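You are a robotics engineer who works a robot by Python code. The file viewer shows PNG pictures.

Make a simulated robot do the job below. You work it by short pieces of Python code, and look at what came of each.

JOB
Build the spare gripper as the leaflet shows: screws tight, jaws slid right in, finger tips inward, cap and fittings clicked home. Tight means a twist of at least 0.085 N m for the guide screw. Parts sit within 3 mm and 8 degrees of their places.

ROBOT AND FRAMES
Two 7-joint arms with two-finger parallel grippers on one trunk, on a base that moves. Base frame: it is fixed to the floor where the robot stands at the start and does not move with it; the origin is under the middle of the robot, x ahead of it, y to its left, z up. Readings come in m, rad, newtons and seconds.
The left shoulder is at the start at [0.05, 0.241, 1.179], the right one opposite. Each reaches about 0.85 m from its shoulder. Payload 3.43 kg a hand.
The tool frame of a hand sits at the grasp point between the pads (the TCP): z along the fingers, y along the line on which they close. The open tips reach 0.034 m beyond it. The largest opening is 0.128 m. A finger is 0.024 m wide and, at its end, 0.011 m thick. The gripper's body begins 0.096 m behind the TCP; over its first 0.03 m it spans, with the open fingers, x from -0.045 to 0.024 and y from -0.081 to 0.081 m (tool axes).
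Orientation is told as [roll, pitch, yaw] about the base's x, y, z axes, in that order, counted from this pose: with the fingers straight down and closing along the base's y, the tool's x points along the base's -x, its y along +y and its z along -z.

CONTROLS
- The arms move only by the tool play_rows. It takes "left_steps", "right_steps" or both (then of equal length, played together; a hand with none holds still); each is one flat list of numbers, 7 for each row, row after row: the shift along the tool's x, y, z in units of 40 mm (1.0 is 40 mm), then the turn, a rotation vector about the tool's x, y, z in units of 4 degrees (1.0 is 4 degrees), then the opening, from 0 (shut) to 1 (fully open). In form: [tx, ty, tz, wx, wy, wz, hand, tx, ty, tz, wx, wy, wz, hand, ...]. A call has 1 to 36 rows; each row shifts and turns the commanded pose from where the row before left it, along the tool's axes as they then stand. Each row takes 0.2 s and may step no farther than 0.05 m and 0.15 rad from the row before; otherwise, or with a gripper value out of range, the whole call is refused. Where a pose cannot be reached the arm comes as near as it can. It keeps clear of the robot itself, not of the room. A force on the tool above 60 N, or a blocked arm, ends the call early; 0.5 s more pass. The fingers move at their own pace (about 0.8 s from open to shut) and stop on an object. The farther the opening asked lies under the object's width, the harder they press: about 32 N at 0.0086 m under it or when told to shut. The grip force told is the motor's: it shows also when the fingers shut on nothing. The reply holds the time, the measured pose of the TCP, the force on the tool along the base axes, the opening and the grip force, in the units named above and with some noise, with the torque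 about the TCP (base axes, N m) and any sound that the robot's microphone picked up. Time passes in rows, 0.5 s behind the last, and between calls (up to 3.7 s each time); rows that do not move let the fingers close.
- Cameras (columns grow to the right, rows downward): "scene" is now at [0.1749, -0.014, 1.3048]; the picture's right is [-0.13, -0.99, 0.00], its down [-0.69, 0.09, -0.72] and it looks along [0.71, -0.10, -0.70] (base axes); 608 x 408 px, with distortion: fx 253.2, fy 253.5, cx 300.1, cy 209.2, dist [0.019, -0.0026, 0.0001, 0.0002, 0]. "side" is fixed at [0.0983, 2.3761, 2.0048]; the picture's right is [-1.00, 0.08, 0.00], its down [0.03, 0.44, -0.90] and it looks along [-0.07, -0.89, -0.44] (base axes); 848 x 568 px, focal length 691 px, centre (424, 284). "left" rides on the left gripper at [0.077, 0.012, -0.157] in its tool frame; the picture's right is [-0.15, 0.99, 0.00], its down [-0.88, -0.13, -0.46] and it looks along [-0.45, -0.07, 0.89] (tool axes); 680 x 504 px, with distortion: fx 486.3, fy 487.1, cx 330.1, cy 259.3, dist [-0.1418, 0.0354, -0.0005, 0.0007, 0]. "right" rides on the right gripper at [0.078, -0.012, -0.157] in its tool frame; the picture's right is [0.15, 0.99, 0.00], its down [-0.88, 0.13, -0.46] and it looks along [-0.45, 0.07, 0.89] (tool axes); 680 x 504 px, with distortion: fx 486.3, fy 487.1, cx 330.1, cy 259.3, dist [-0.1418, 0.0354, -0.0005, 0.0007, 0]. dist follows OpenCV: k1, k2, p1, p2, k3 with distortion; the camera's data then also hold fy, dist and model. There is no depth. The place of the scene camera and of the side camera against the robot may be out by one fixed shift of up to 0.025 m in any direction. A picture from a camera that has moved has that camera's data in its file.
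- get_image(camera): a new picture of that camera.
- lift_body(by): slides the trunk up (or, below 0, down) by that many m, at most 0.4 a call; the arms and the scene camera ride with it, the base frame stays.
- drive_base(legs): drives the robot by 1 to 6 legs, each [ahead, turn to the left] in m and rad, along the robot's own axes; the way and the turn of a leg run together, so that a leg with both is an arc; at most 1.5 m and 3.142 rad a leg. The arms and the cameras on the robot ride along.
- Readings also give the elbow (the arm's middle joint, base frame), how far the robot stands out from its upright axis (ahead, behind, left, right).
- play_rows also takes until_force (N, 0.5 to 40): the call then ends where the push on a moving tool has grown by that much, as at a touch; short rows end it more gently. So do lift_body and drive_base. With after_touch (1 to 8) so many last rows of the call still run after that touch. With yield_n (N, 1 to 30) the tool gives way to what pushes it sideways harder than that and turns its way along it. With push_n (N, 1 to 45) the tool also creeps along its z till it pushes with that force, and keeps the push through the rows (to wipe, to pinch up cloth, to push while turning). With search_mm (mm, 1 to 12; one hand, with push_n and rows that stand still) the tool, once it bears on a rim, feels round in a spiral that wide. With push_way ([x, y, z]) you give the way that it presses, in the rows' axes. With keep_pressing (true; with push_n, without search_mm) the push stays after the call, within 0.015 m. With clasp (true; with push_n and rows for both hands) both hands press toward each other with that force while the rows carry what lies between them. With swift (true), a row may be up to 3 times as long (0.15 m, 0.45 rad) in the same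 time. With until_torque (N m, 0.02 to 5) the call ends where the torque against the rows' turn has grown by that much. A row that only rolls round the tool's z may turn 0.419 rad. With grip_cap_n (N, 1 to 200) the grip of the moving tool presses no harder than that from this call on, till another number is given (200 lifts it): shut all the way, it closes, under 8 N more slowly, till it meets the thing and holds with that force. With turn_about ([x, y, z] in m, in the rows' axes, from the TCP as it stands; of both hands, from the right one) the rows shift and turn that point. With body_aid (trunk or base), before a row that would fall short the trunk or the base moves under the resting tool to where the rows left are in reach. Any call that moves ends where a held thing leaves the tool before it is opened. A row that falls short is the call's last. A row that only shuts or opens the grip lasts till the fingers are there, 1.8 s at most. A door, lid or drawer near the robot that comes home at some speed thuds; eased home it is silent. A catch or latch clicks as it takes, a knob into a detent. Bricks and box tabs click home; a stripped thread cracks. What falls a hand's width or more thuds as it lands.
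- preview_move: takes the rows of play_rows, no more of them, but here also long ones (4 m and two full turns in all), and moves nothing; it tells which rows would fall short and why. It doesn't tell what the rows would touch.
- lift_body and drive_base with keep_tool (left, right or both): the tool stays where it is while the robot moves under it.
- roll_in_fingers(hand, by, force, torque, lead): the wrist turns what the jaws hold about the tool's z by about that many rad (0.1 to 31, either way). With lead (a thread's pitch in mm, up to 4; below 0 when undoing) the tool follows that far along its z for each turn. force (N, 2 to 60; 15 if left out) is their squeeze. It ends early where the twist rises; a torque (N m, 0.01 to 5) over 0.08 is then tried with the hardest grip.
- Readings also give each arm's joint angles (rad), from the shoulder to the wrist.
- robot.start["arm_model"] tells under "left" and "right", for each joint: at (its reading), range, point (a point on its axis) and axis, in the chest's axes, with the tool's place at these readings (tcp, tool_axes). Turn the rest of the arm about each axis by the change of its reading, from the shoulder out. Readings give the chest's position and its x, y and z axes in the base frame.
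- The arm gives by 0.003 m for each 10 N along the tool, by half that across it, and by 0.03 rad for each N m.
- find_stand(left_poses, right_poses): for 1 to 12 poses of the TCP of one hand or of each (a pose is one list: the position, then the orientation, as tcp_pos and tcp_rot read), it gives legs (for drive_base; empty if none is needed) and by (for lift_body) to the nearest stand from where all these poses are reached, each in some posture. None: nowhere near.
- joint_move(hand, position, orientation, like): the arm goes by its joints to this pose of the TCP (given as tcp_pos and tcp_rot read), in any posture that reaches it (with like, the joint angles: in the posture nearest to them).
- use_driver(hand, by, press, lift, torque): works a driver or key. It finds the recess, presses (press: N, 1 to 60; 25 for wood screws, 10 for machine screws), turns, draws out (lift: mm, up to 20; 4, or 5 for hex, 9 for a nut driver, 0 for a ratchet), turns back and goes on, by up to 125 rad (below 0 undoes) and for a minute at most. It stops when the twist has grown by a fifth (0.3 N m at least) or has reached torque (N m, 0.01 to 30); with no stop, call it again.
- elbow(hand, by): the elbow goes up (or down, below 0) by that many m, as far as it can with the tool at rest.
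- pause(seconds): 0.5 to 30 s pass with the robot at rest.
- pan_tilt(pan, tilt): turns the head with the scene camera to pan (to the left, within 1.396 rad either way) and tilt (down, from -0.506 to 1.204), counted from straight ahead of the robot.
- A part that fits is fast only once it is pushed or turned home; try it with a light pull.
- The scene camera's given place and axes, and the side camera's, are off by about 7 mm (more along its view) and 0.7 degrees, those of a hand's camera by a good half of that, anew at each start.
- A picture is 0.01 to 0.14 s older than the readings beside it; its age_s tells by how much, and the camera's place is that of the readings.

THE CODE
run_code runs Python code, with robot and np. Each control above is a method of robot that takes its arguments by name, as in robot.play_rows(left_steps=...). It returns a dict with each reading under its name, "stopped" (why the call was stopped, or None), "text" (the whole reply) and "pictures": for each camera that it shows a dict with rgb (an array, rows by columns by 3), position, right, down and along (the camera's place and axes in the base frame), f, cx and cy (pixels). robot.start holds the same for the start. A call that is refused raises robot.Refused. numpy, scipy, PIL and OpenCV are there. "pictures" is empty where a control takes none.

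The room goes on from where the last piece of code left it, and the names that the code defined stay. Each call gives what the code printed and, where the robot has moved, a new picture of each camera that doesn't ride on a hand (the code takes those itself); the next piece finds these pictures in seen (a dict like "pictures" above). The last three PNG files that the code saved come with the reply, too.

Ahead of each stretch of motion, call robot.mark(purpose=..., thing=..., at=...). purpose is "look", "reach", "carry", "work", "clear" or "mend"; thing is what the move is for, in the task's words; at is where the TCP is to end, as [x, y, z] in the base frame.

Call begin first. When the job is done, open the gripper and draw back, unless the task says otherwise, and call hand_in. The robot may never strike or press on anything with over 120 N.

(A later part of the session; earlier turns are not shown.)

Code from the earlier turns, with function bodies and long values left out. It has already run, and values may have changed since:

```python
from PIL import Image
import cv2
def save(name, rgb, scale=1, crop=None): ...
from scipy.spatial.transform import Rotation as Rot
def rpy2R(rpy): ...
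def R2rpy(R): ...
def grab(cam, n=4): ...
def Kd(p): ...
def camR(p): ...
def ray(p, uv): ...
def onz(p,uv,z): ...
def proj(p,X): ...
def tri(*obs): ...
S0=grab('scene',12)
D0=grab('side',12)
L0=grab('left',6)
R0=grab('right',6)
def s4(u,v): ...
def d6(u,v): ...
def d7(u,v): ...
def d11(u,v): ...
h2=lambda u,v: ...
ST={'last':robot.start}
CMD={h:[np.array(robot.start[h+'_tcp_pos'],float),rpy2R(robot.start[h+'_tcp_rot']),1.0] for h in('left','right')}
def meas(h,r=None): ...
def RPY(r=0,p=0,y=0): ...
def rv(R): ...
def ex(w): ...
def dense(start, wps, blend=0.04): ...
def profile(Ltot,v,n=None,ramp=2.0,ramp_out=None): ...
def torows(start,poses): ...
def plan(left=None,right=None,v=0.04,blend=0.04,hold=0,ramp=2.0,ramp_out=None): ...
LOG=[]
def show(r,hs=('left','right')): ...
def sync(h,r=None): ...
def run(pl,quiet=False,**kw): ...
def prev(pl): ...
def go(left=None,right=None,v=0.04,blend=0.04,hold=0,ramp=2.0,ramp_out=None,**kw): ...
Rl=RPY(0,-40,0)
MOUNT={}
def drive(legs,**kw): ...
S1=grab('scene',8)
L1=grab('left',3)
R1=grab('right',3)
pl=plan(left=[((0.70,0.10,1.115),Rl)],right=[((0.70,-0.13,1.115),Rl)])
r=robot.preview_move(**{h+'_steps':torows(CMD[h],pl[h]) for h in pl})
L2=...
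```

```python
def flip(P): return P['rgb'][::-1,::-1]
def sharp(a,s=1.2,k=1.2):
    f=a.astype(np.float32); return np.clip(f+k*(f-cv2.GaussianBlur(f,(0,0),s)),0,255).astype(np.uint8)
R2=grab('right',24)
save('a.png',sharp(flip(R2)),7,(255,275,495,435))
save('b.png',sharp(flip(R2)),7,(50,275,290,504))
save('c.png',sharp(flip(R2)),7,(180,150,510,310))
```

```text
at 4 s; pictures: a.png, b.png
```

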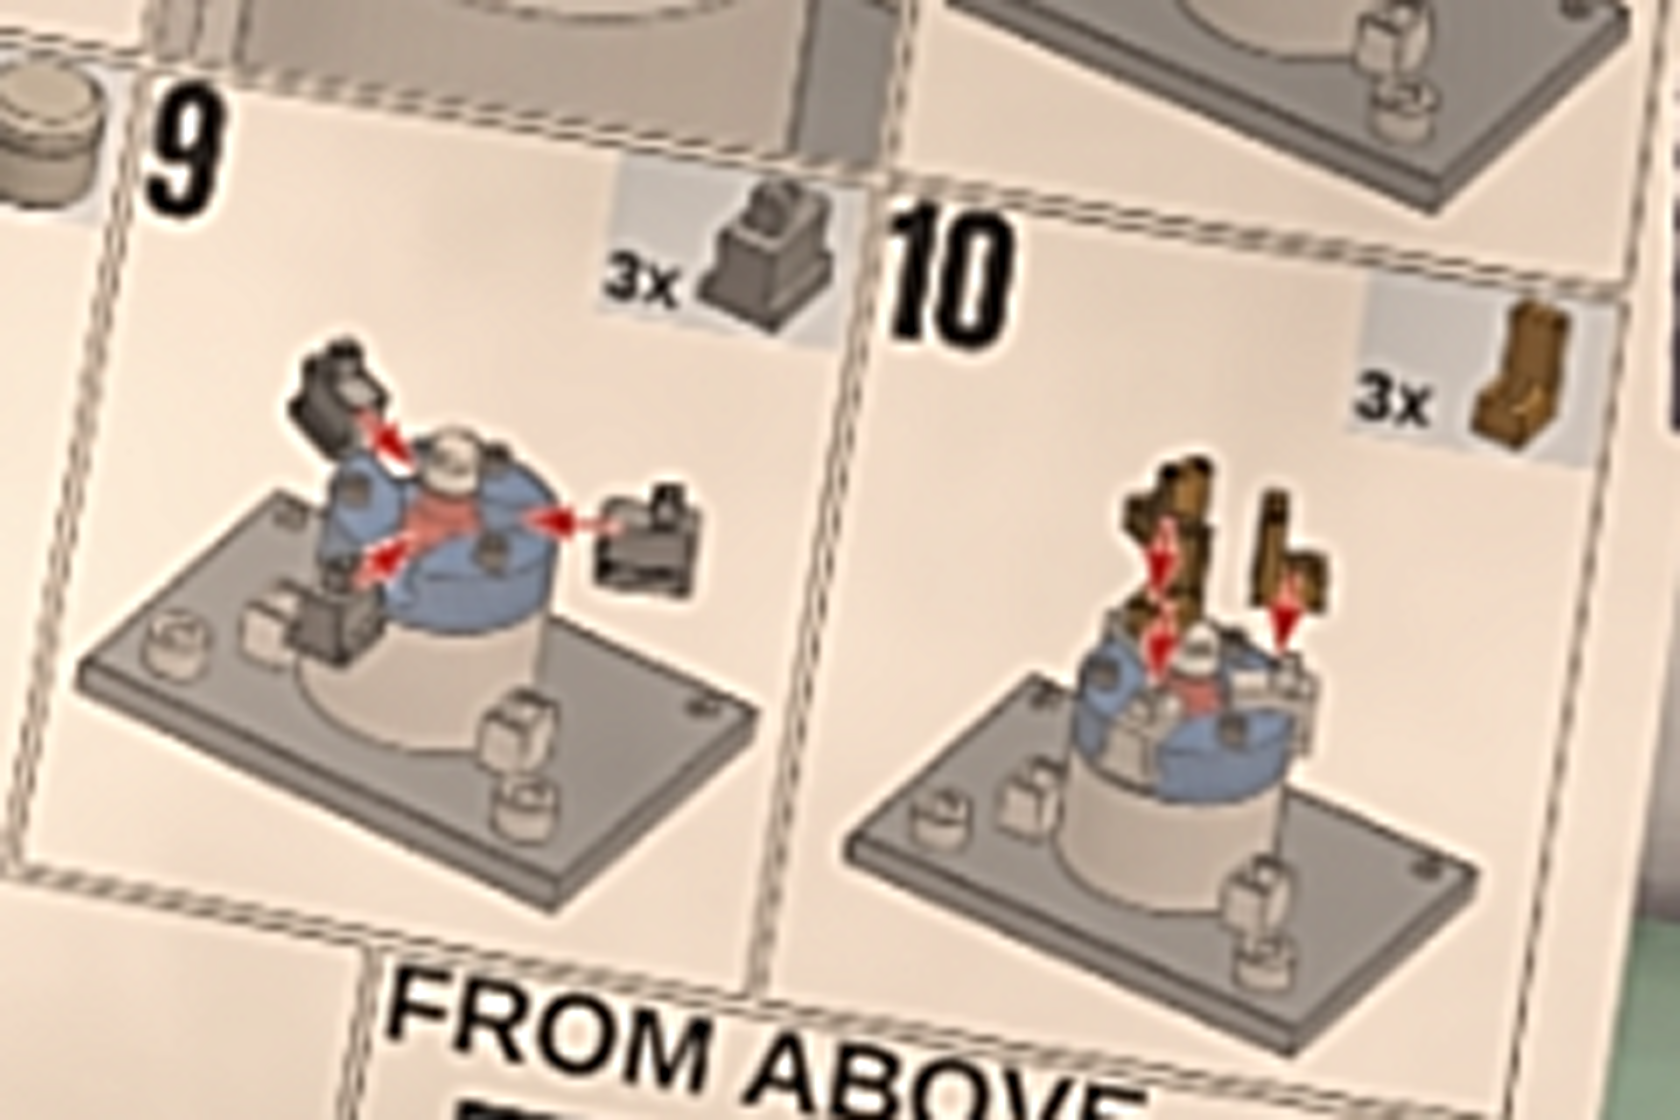

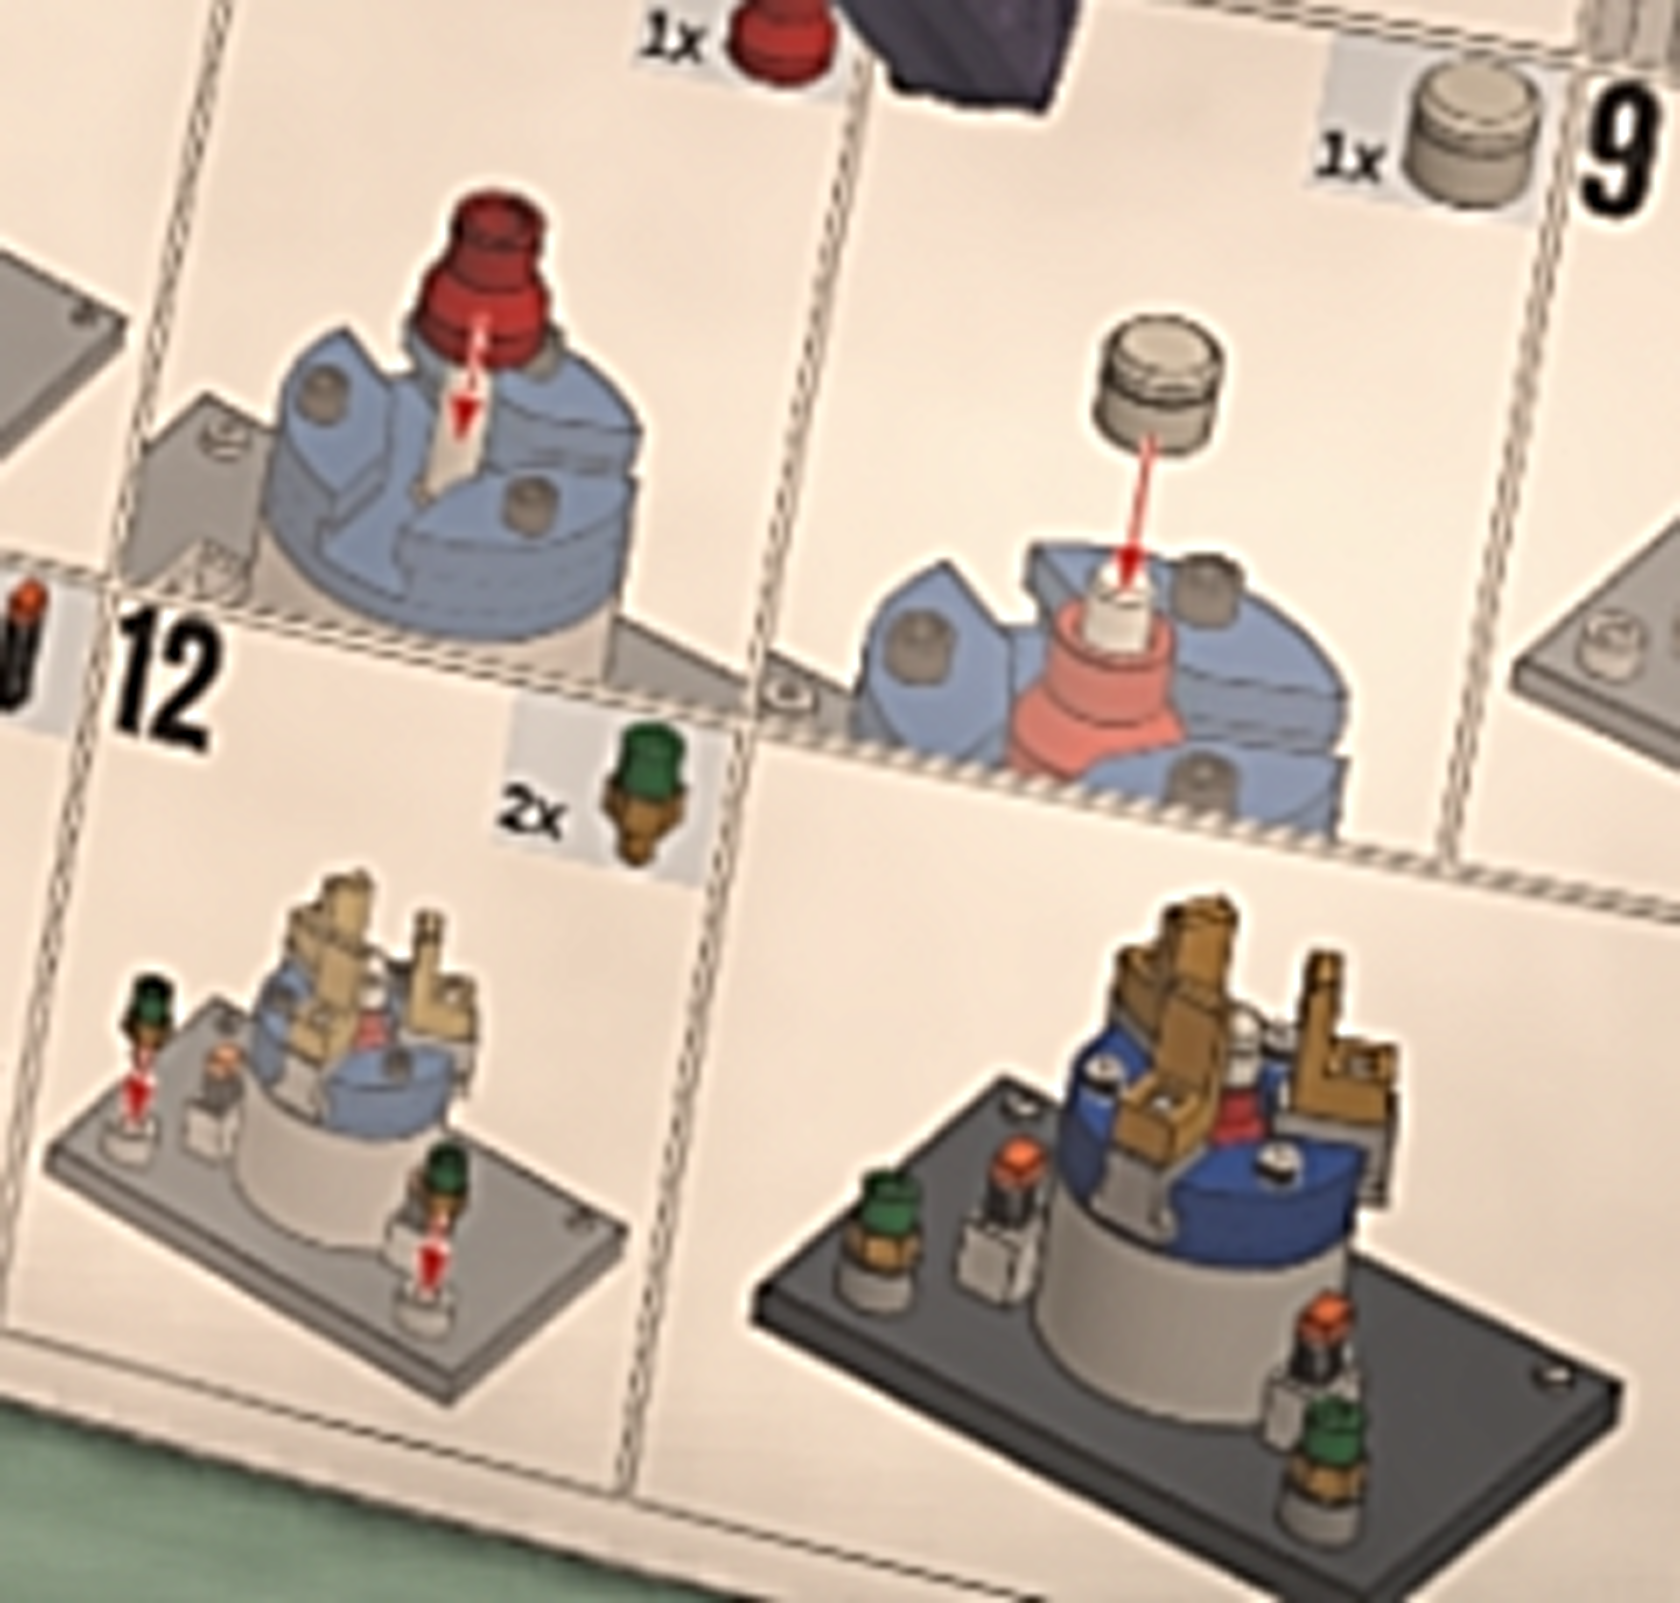

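```python
save('a.png',sharp(flip(R2)),5,(170,150,510,310))
S2=grab('scene',12)
save('b.png',sharp(S2['rgb'],1,0.6),7,(380,85,608,300))
save('c.png',sharp(flip(R2)),8,(490,390,680,504))
```

```text
at 4 s; pictures: a.png, b.png, c.png
```

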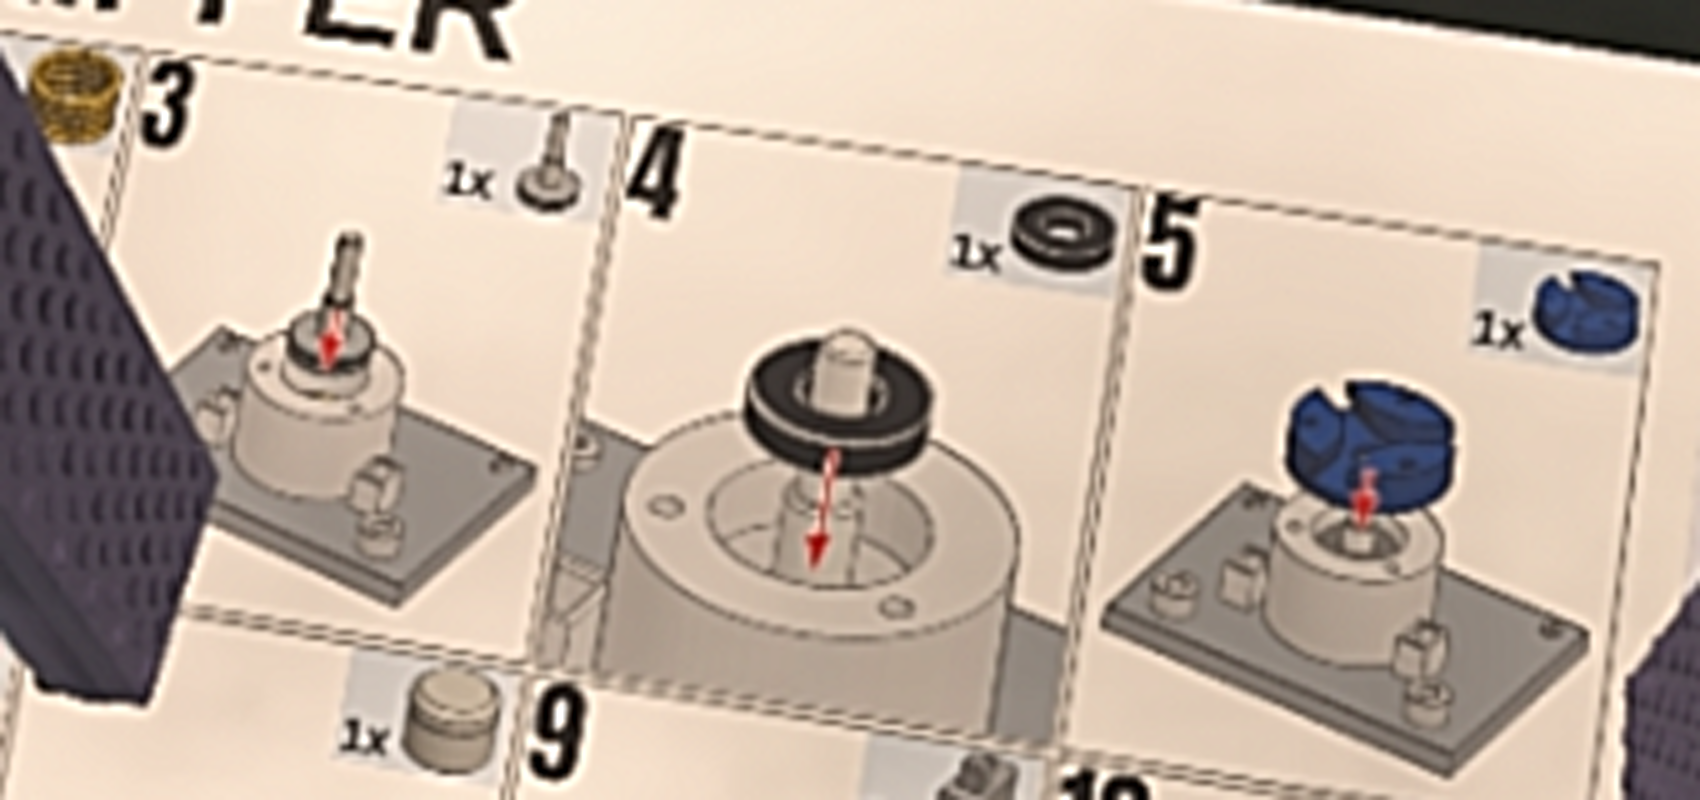

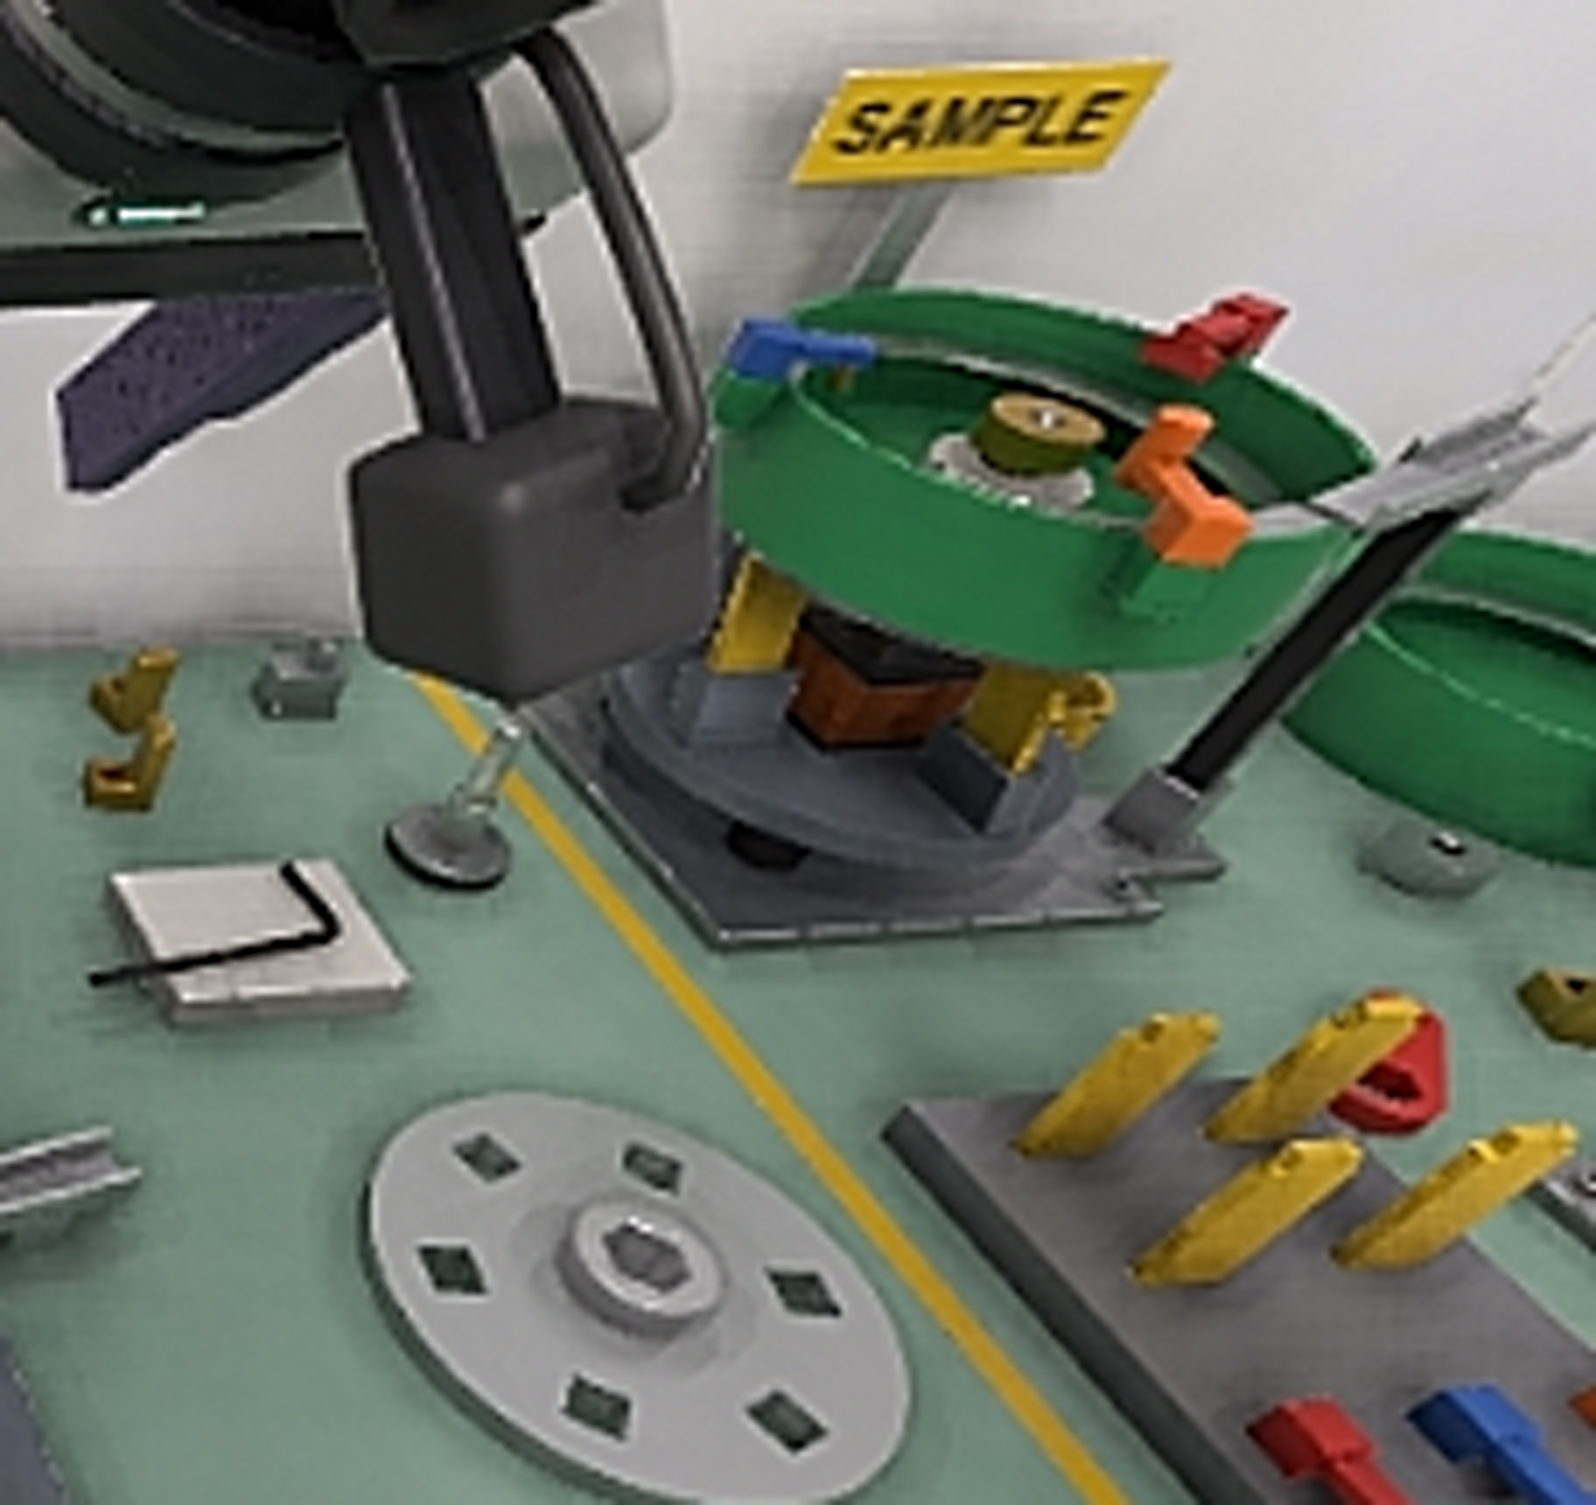

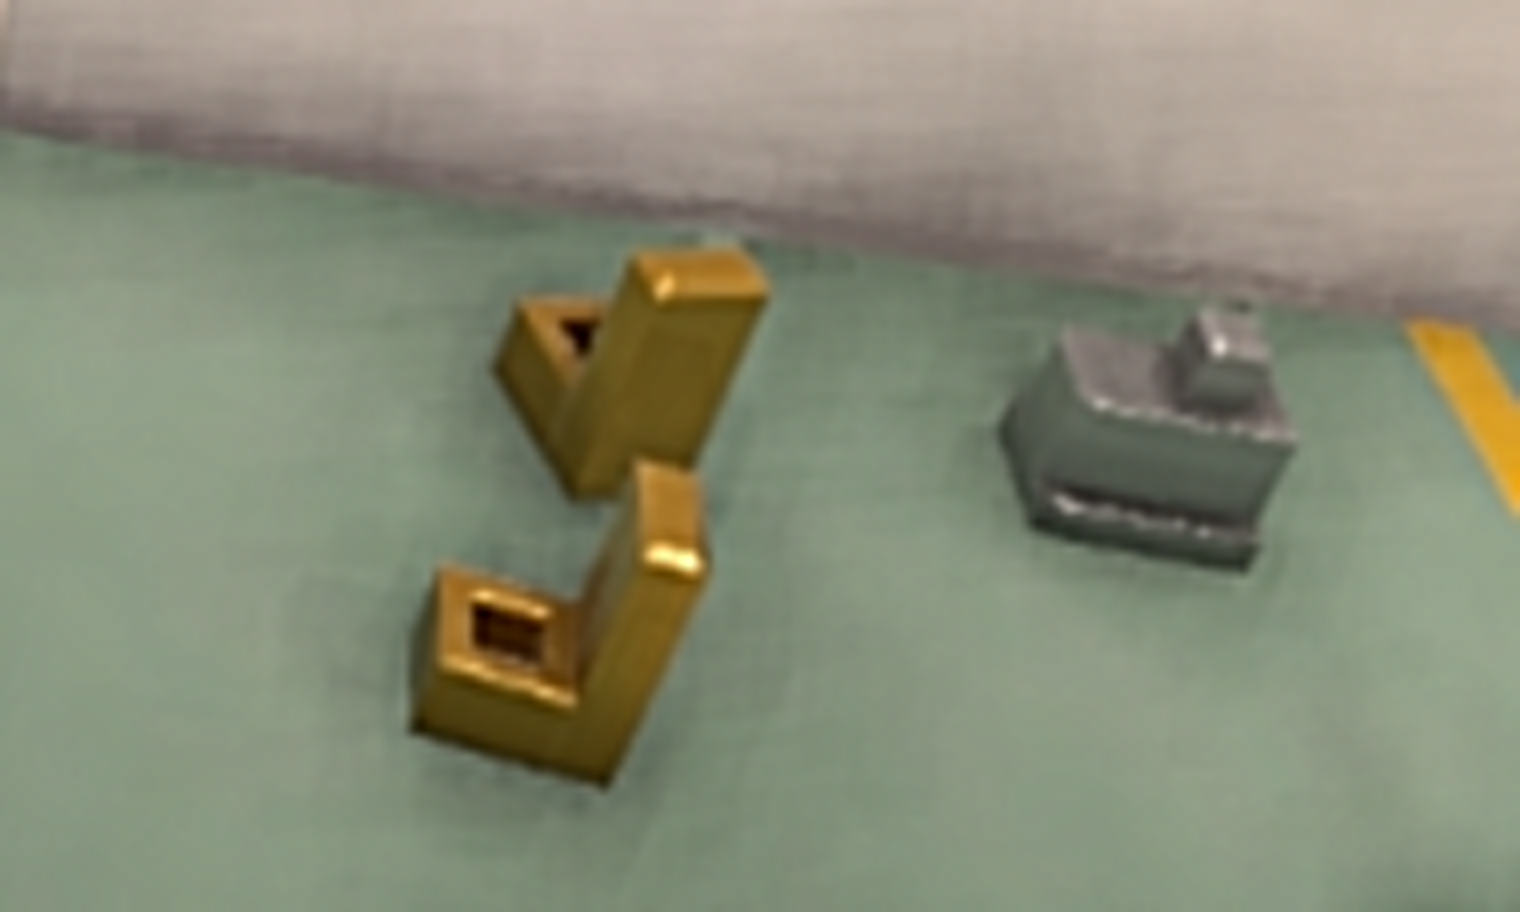

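```python
for i in range(4):
    r=robot.preview_move(right_steps=[0,0,0,0,0,0,1.0])
    print([k for k in r.keys()], r.get('right_tcp_pos'))
    break
for i in range(4):
    g=robot.get_image(camera='right')['pictures']['right']; print(g['position'],g['along'])
for P_,h in((L2,'left'),(R2,'right')):
    Rc=camR(P_); 
    print(h, P_['position']-CMD[h][1]@np.array([0.0778,0.0116*(1 if h=='left' else -1),-0.157]), CMD[h][0])
print(ST['last']['text'])
```

```text
['stopped', 'text', 'every row is in reach', 'pictures'] None
[ 0.5403 -0.1409  1.184 ] [ 0.9195  0.0635 -0.388 ]
[ 0.5403 -0.1409  1.184 ] [ 0.9195  0.0635 -0.388 ]
[ 0.5403 -0.1409  1.184 ] [ 0.9195  0.0635 -0.388 ]
[ 0.5403 -0.1409  1.184 ] [ 0.9195  0.0635 -0.388 ]
left [0.7008 0.0965 1.1149] [0.7   0.1   1.115]
right [ 0.7008 -0.1293  1.1137] [ 0.7   -0.13   1.115]
time_s: 4.1
left_tcp_pos: [0.7009, 0.0982, 1.115]
left_tcp_rot: [-0.002, -0.699, 0.003]
left_wrist_force: [0.1, 0.5, -0.7]
left_ft_torque: [-0.03, 0.03, 0.0]
left_gripper_width: 0.1281
left_finger_force: 0.1
left_joint angles: [1.967, 0.593, -1.578, 2.11, -1.878, 1.55, -1.616]
left_elbow: [0.5155, 0.396, 1.2832]
right_tcp_pos: [0.7014, -0.1295, 1.1136]
right_tcp_rot: [-0.001, -0.701, -0.002]
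right_wrist_force: [-1.6, -0.1, -0.5]
right_ft_torque: [0.0, -0.02, -0.01]
right_gripper_width: 0.1278
right_finger_force: 0.2
right_joint angles: [1.95, 0.691, -1.562, 2.15, -1.885, 1.543, -1.679]
right_elbow: [0.5011, -0.425, 1.2734]
left joints allow a turn about the tool's z of: [1.396, -4.712]
right joints allow a turn about the tool's z of: [4.887, -1.396]
trunk travel left (down, up): [-0.35, 0.051]
robot x, y, heading: [0.217, 0.002, -0.003]
stands out: [0.515, 0.28, 0.454, 0.481]
chest position: [0.2177, 0.0001, 1.1797]
chest axes: [[1.0, -0.0025, 0.0], [0.0025, 1.0, 0.0002], [0.0, -0.0002, 1.0]]
head pan, tilt: [-0.133, 0.77]
at 4 s; pictures: scene, side
```

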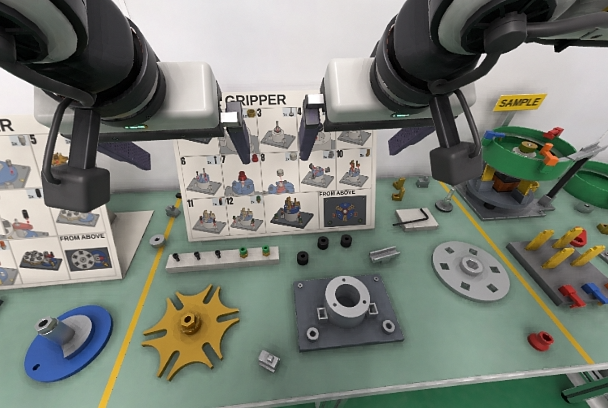

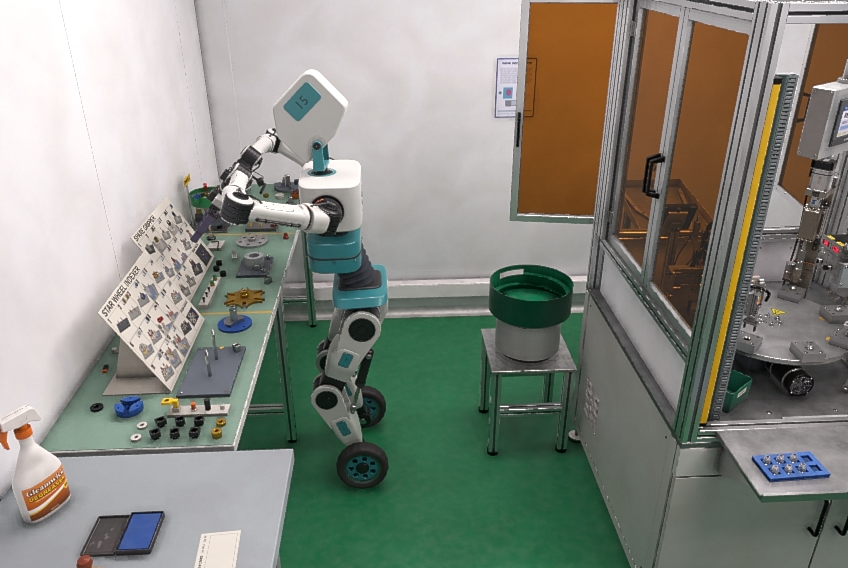

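```python
def fl(s,x0=0,y0=0):
    # pixel in a flipped, cropped, scaled hand picture -> raw pixel
    return lambda u,v:(679-(x0+(u+.5)/s-.5),503-(y0+(v+.5)/s-.5))
def nf(s,x0=0,y0=0): return lambda u,v:(x0+(u+.5)/s-.5,y0+(v+.5)/s-.5)
print('right wall foot',onz(D0,(450,315),0),onz(D0,(330,320),0))
f25=fl(2.5); f2=fl(2)
for n,P_,uv in [('wall@yellowL',L2,f25(538,990)),('wall L2',L2,f25(110,1025)),('wall R',R2,f25(1225,1018)),('wall@yellowR',R2,f25(1678,1078)),('sensor',L2,f25(543,1040)),('jaw',L2,f25(495,1160)),('stand corner',L2,f25(372,1136)),
   ('fingerB',R2,f25(1395,1195)),('fingerC',R2,f25(1412,1108)),('jawR',R2,f25(1585,1130))]:
    print(n,onz(P_,uv,0.862))
s7=nf(7,380,85); s8=nf(8,410,90)
print('sample knob',tri((S2,s7(1047,415)),(S0,s8(492,131)),(D0,d11(313,312))))
print('orange',tri((S2,s7(1200,520)),(S0,s8(578,185)),(D0,d11(505,300))))
print('blue',tri((S2,s7(765,345)),(S0,s8(245,62)),(D0,d11(180,350))))
print('red',tri((S2,s7(1245,315)),(S0,s8(685,45)),(D0,d11(277,215))))
print('post foot',tri((S2,s7(1180,778)),(S0,s8(660,485))))
print('post top',tri((S2,s7(1420,520)),(S0,s8(825,200))))
print('spring top',tri((S2,s7(1075,695)),(S0,s8(570,420))))
print('spring top z.885',onz(S2,s7(1075,695),0.885),onz(S0,s8(570,420),0.885))
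print('bowl2',onz(S2,s7(1400,800),0.862),onz(S0,s8(1100,575),0.862))
print('star leaflet TL',tri((D0,d6(45,885)),(D0,d6(45,885.1))) if 0 else '')
s25=nf(2.5)
print('star TR',tri((S1,s25(210,280)),(D0,d6(318,520))), tri((S1,s25(210,280)),(L2,f25(68,500))))
print('star BR',tri((S1,s25(305,695)),(D0,d6(688,928))))
```

```text
right wall foot [-0.3318 -1.2233  0.    ] [ 0.3815 -1.2165  0.    ]
wall@yellowL [0.9477 0.2334 0.862 ]
wall L2 [0.9556 0.424  0.862 ]
wall R [ 0.932  -0.2725  0.862 ]
wall@yellowR [ 0.9252 -0.4641  0.862 ]
sensor [0.9165 0.2272 0.862 ]
jaw [0.8566 0.2368 0.862 ]
stand corner [0.8748 0.2857 0.862 ]
fingerB [ 0.8481 -0.3211  0.862 ]
fingerC [ 0.8923 -0.3394  0.862 ]
jawR [ 0.8898 -0.4082  0.862 ]
sample knob (array([ 0.8257, -0.586 ,  1.013 ]), [array([0.8, 0.8]), array([-0.3, -0.5]), array([-0.2,  0. ])])
orange (array([ 0.743 , -0.5509,  1.0296]), [array([1.5, 1.3]), array([-0.9, -0. ]), array([-0.4, -0.4])])
blue (array([ 0.8587, -0.5062,  1.027 ]), [array([0.6, 0.4]), array([-0.5,  0.2]), array([-0.2, -0.3])])
red (array([ 0.8556, -0.6725,  1.0259]), [array([0.9, 0.5]), array([-0.4, -0.3]), array([-0.2,  0. ])])
post foot (array([ 0.7945, -0.704 ,  0.8778]), [array([ 0.5, -0.3]), array([-0.3,  0.3])])
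post top (array([ 0.7846, -0.6893,  0.9954]), [array([ 1.3, -0.9]), array([-0.9,  0.8])])
spring top (array([ 0.8327, -0.6886,  0.8868]), [array([ 0.1, -0.1]), array([-0.1,  0.1])])
spring top z.885 [ 0.8344 -0.6911  0.885 ] [ 0.8359 -0.692   0.885 ]
bowl2 [ 0.7866 -0.7951  0.862 ] [ 0.7357 -0.8512  0.862 ]
star leaflet TL 
star TR (array([0.8464, 0.2826, 1.1204]), [array([0.3, 4.4]), array([-1.2, -1.8])]) (array([0.9295, 0.3377, 1.0953]), [array([-2.8, -0. ]), array([-5.5,  0.1])])
star BR (array([0.6896, 0.2893, 0.8656]), [array([-0.5,  4.2]), array([-2.1, -1.1])])
at 4 s; pictures: none, as the robot has not moved
```

```python
def simlegs(x,y,th,legs):
    for s,t in legs:
        if abs(t)<1e-9: dx,dy=s,0
        else: dx,dy=s*np.sin(t)/t,s*(1-np.cos(t))/t
        x+=dx*np.cos(th)-dy*np.sin(th); y+=dx*np.sin(th)+dy*np.cos(th); th+=t
    return np.array([x,y,th])
legs=[[-0.10,-1.59],[0.53,0],[0.17,1.56]]
print(simlegs(0.217,0,0.0025,legs))
robot.mark(purpose='reach',thing='spring',at=[0.73,-0.70,1.115])
r=drive(legs)
S3=grab('scene',10); L3=grab('left',6); R3=grab('right',6)
save('a.png',S3['rgb'],2.6); save('b.png',flip(L3),2); save('c.png',flip(R3),2)
```

```text
[ 0.2511 -0.5767 -0.0275]
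left pos [ 0.7317 -0.5028  1.1145] rpy [ -0.2 -40.   -2.2] err mm [0. 0. 0.] F [-0.3, 0.3, 0.5] T [0.01, -0.01, -0.04] w 0.1281 gf 0.1
right pos [ 0.7215 -0.7311  1.1151] rpy [  0.1 -40.   -2.5] err mm [0. 0. 0.] F [0.7, 0.2, -0.8] T [0.01, -0.01, 0.0] w 0.1278 gf 0.0
  t 14.9 stopped: None | base [0.2411, -0.5801, -0.04] chest z 1.1804 []
stands out [0.515, 0.28, 0.454, 0.481] chest [0.2439, -0.5813, 1.1804] [[0.999, -0.0437, -0.0002], [0.0437, 0.999, 0.0001], [0.0002, -0.0001, 1.0]]
at 15 s; pictures: scene, side, a.png, b.png, c.png
```

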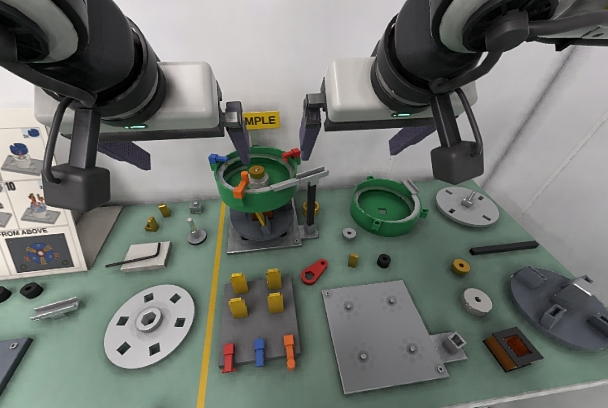

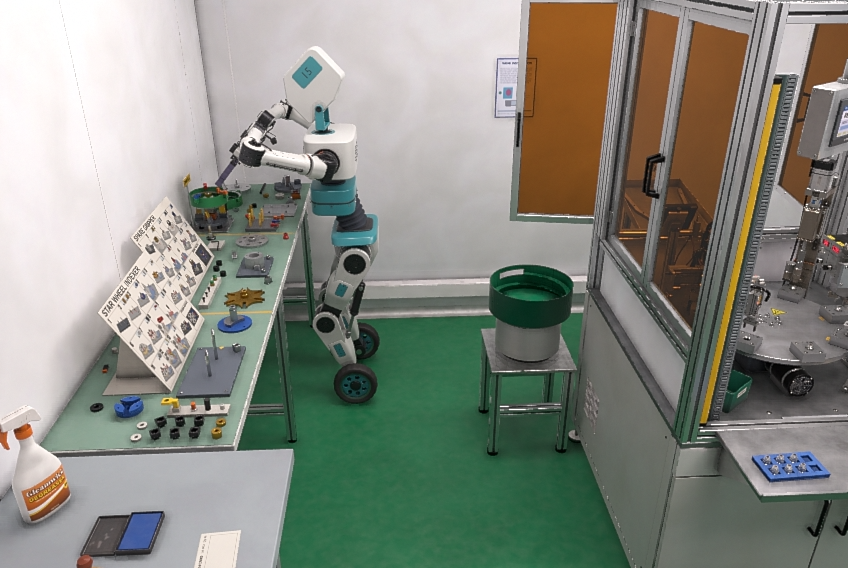

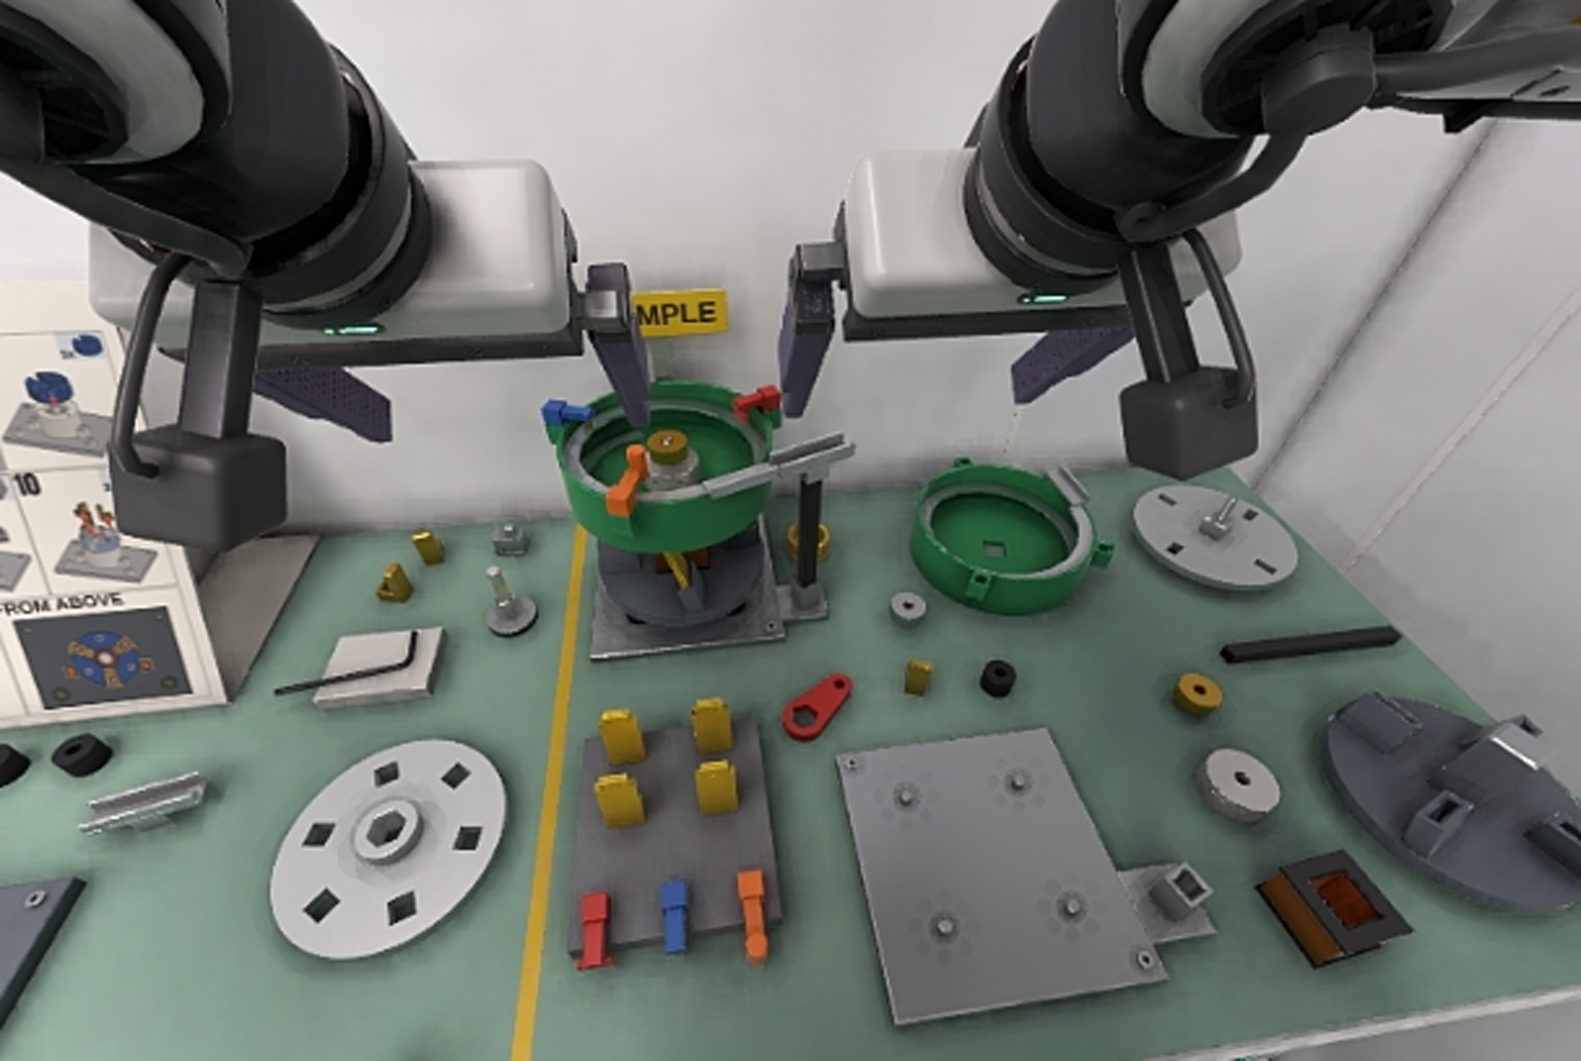

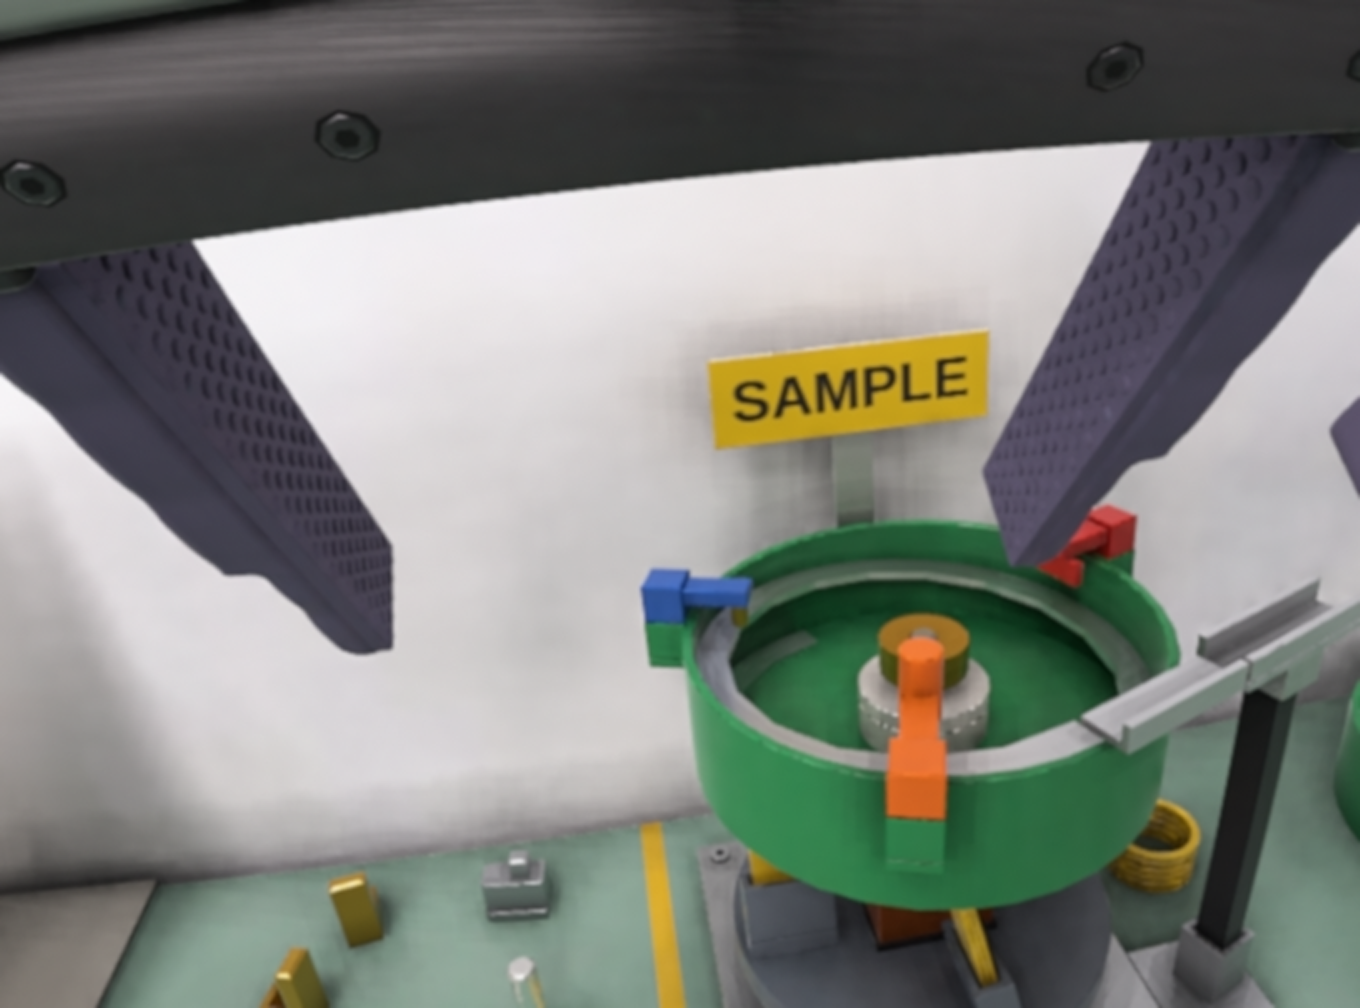

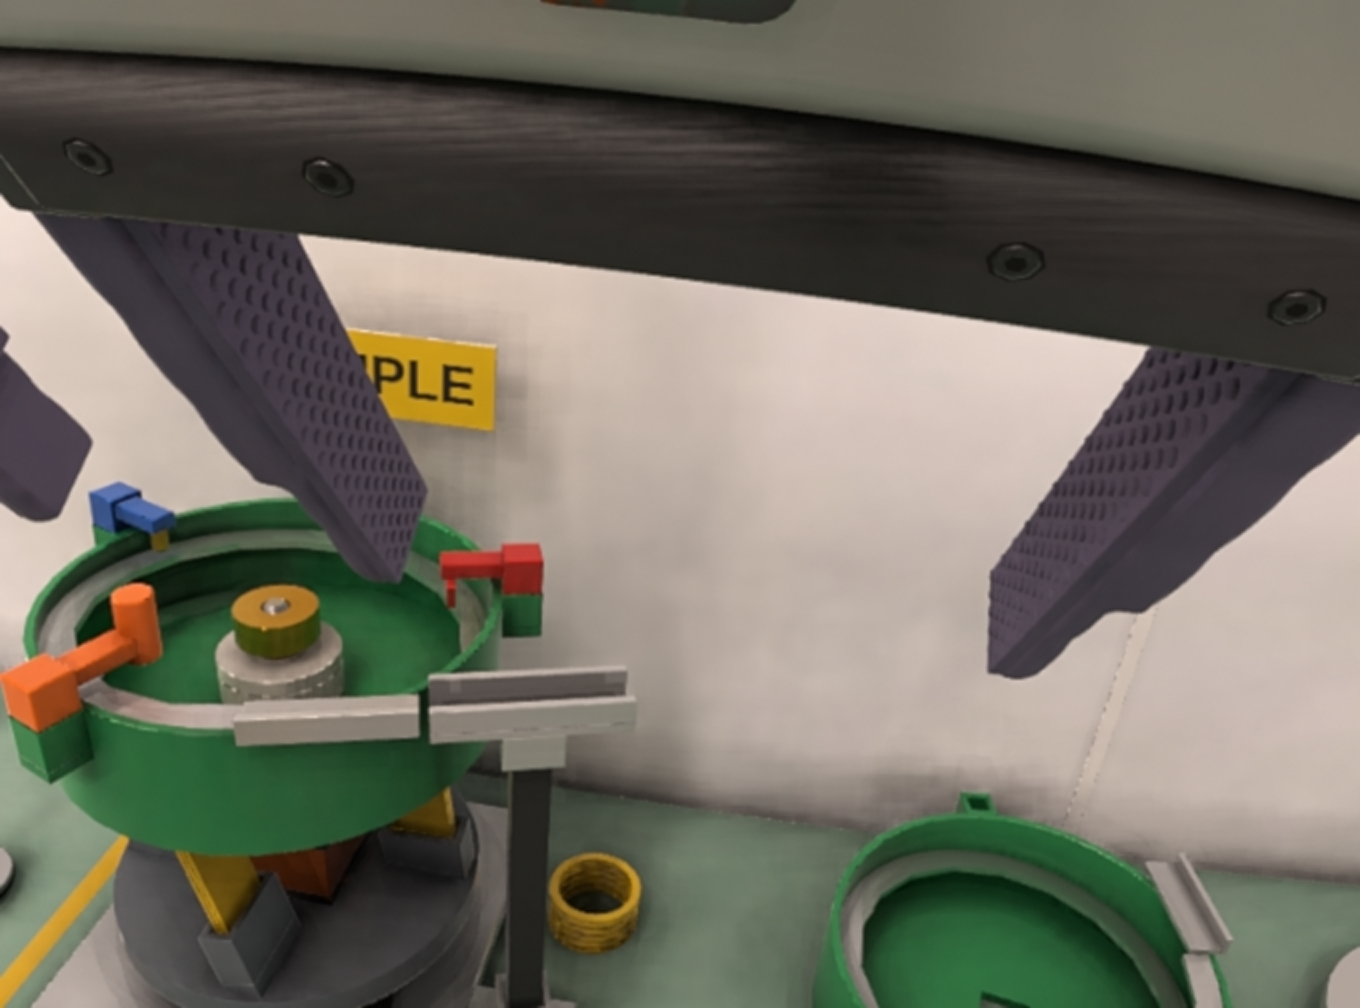

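```python
# reported mounts (tool frame) from all pairs of readings and pictures
PAIRS={'left':[],'right':[]}
for (Lp,Rp),rd in(((L0,R0),robot.start),((L1,R1),LOG[0]),((L2,R2),LOG[1]),((L3,R3),LOG[2])):
    for h,P_ in(('left',Lp),('right',Rp)):
        p,R=meas(h,rd); PAIRS[h].append((p,R,P_['position'].copy(),camR(P_)))
def mounts():
    for h in PAIRS:
        Rm=Rot.from_matrix(np.array([R.T@Rc for p,R,c,Rc in PAIRS[h]])).mean().as_matrix()
        t=np.array([(Rc@Rm.T).T@(c-p) for p,R,c,Rc in PAIRS[h]])
        MOUNT[h]=(t.mean(0),Rm); print(h,len(t),t.mean(0),t.std(0),Rm.T.round(4).tolist())
mounts()
def toolpose(P_,h=None):
    h=h or P_['cam']; t,Rm=MOUNT[h]; R=camR(P_)@Rm.T; return P_['position']-R@t,R
def crop(P_,c,half,s,fl_=None,marks=None,enh=False):
    # c in raw pixels; returns image and mapping back to raw pixels
    fl_= (P_['cam'] in('left','right')) if fl_ is None else fl_
    hx,hy=(half,half) if np.isscalar(half) else half
    W,H=int(2*hx*s),int(2*hy*s); sg=-1 if fl_ else 1
    M=np.array([[sg/s,0,c[0]-sg*W/2/s],[0,sg/s,c[1]-sg*H/2/s]])
    src=sharp(P_['rgb']) if enh else P_['rgb']
    im=cv2.warpAffine(src,M,(W,H),flags=cv2.INTER_CUBIC|cv2.WARP_INVERSE_MAP)
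    if marks is not None:
        for m in marks:
            m=np.atleast_2d(m); q=(m-M[:,2])*s*sg
            if len(q)==1: cv2.drawMarker(im,tuple(int(round(x)) for x in q[0]),(255,0,255),cv2.MARKER_CROSS,14,1)
            else: cv2.polylines(im,[np.round(q*16).astype(np.int32)],False,(255,0,255),1,cv2.LINE_AA,4)
    return im,(lambda u,v:M@np.array([u,v,1.]))
def sheet(name,ims,cols=3,labels=None):
    H=max(i.shape[0] for i in ims);W=max(i.shape[1] for i in ims);rows=int(np.ceil(len(ims)/cols))
    out=np.zeros((rows*H,cols*W,3),np.uint8)
    for k,i in enumerate(ims):
        i=i.copy()
        if labels: cv2.putText(i,str(labels[k]),(4,18),cv2.FONT_HERSHEY_SIMPLEX,0.6,(255,255,0),2)
        out[k//cols*H:k//cols*H+i.shape[0],k%cols*W:k%cols*W+i.shape[1]]=i
    Image.fromarray(out).save(name)
ims=[];maps=[]
for P_ in(L3,R3):
    p,R=toolpose(P_)
    for sy in(1,-1):
        q=proj(P_,[p+R@np.array([x,sy*0.064,z]) for x,z in((0.012,0.0),(0.012,0.034),(-0.012,0.034),(-0.012,0))])
        print(q)
        im,m=crop(P_,q[1:3].mean(0)+[0,10],50,8,marks=[q]); ims.append(im); maps.append(m)
sheet('a.png',ims,2)
```

```text
left 4 [ 0.0784  0.0109 -0.1571] [0.0012 0.0011 0.0006] [[-0.1454, 0.9894, -0.0009], [-0.8798, -0.1297, -0.4572], [-0.4525, -0.0657, 0.8894]]
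right 4 [ 0.0782 -0.0112 -0.1563] [0.0005 0.0005 0.0008] [[0.1459, 0.9893, 0.0007], [-0.8801, 0.1301, -0.4567], [-0.4519, 0.066, 0.8896]]
[[507.8333 200.9011]
 [480.8378 171.8914]
 [481.5323 225.0763]
 [506.7027 261.3735]]
[[153.7056 249.0485]
 [179.0474 214.1412]
 [193.8709 263.3736]
 [172.5774 304.1367]]
[[507.9609 250.058 ]
 [482.2719 214.8916]
 [467.2883 264.3089]
 [488.871  305.3707]]
[[152.3119 201.6572]
 [179.3854 172.4852]
 [178.6479 225.8143]
 [153.4187 262.3126]]
at 15 s; pictures: a.png
```

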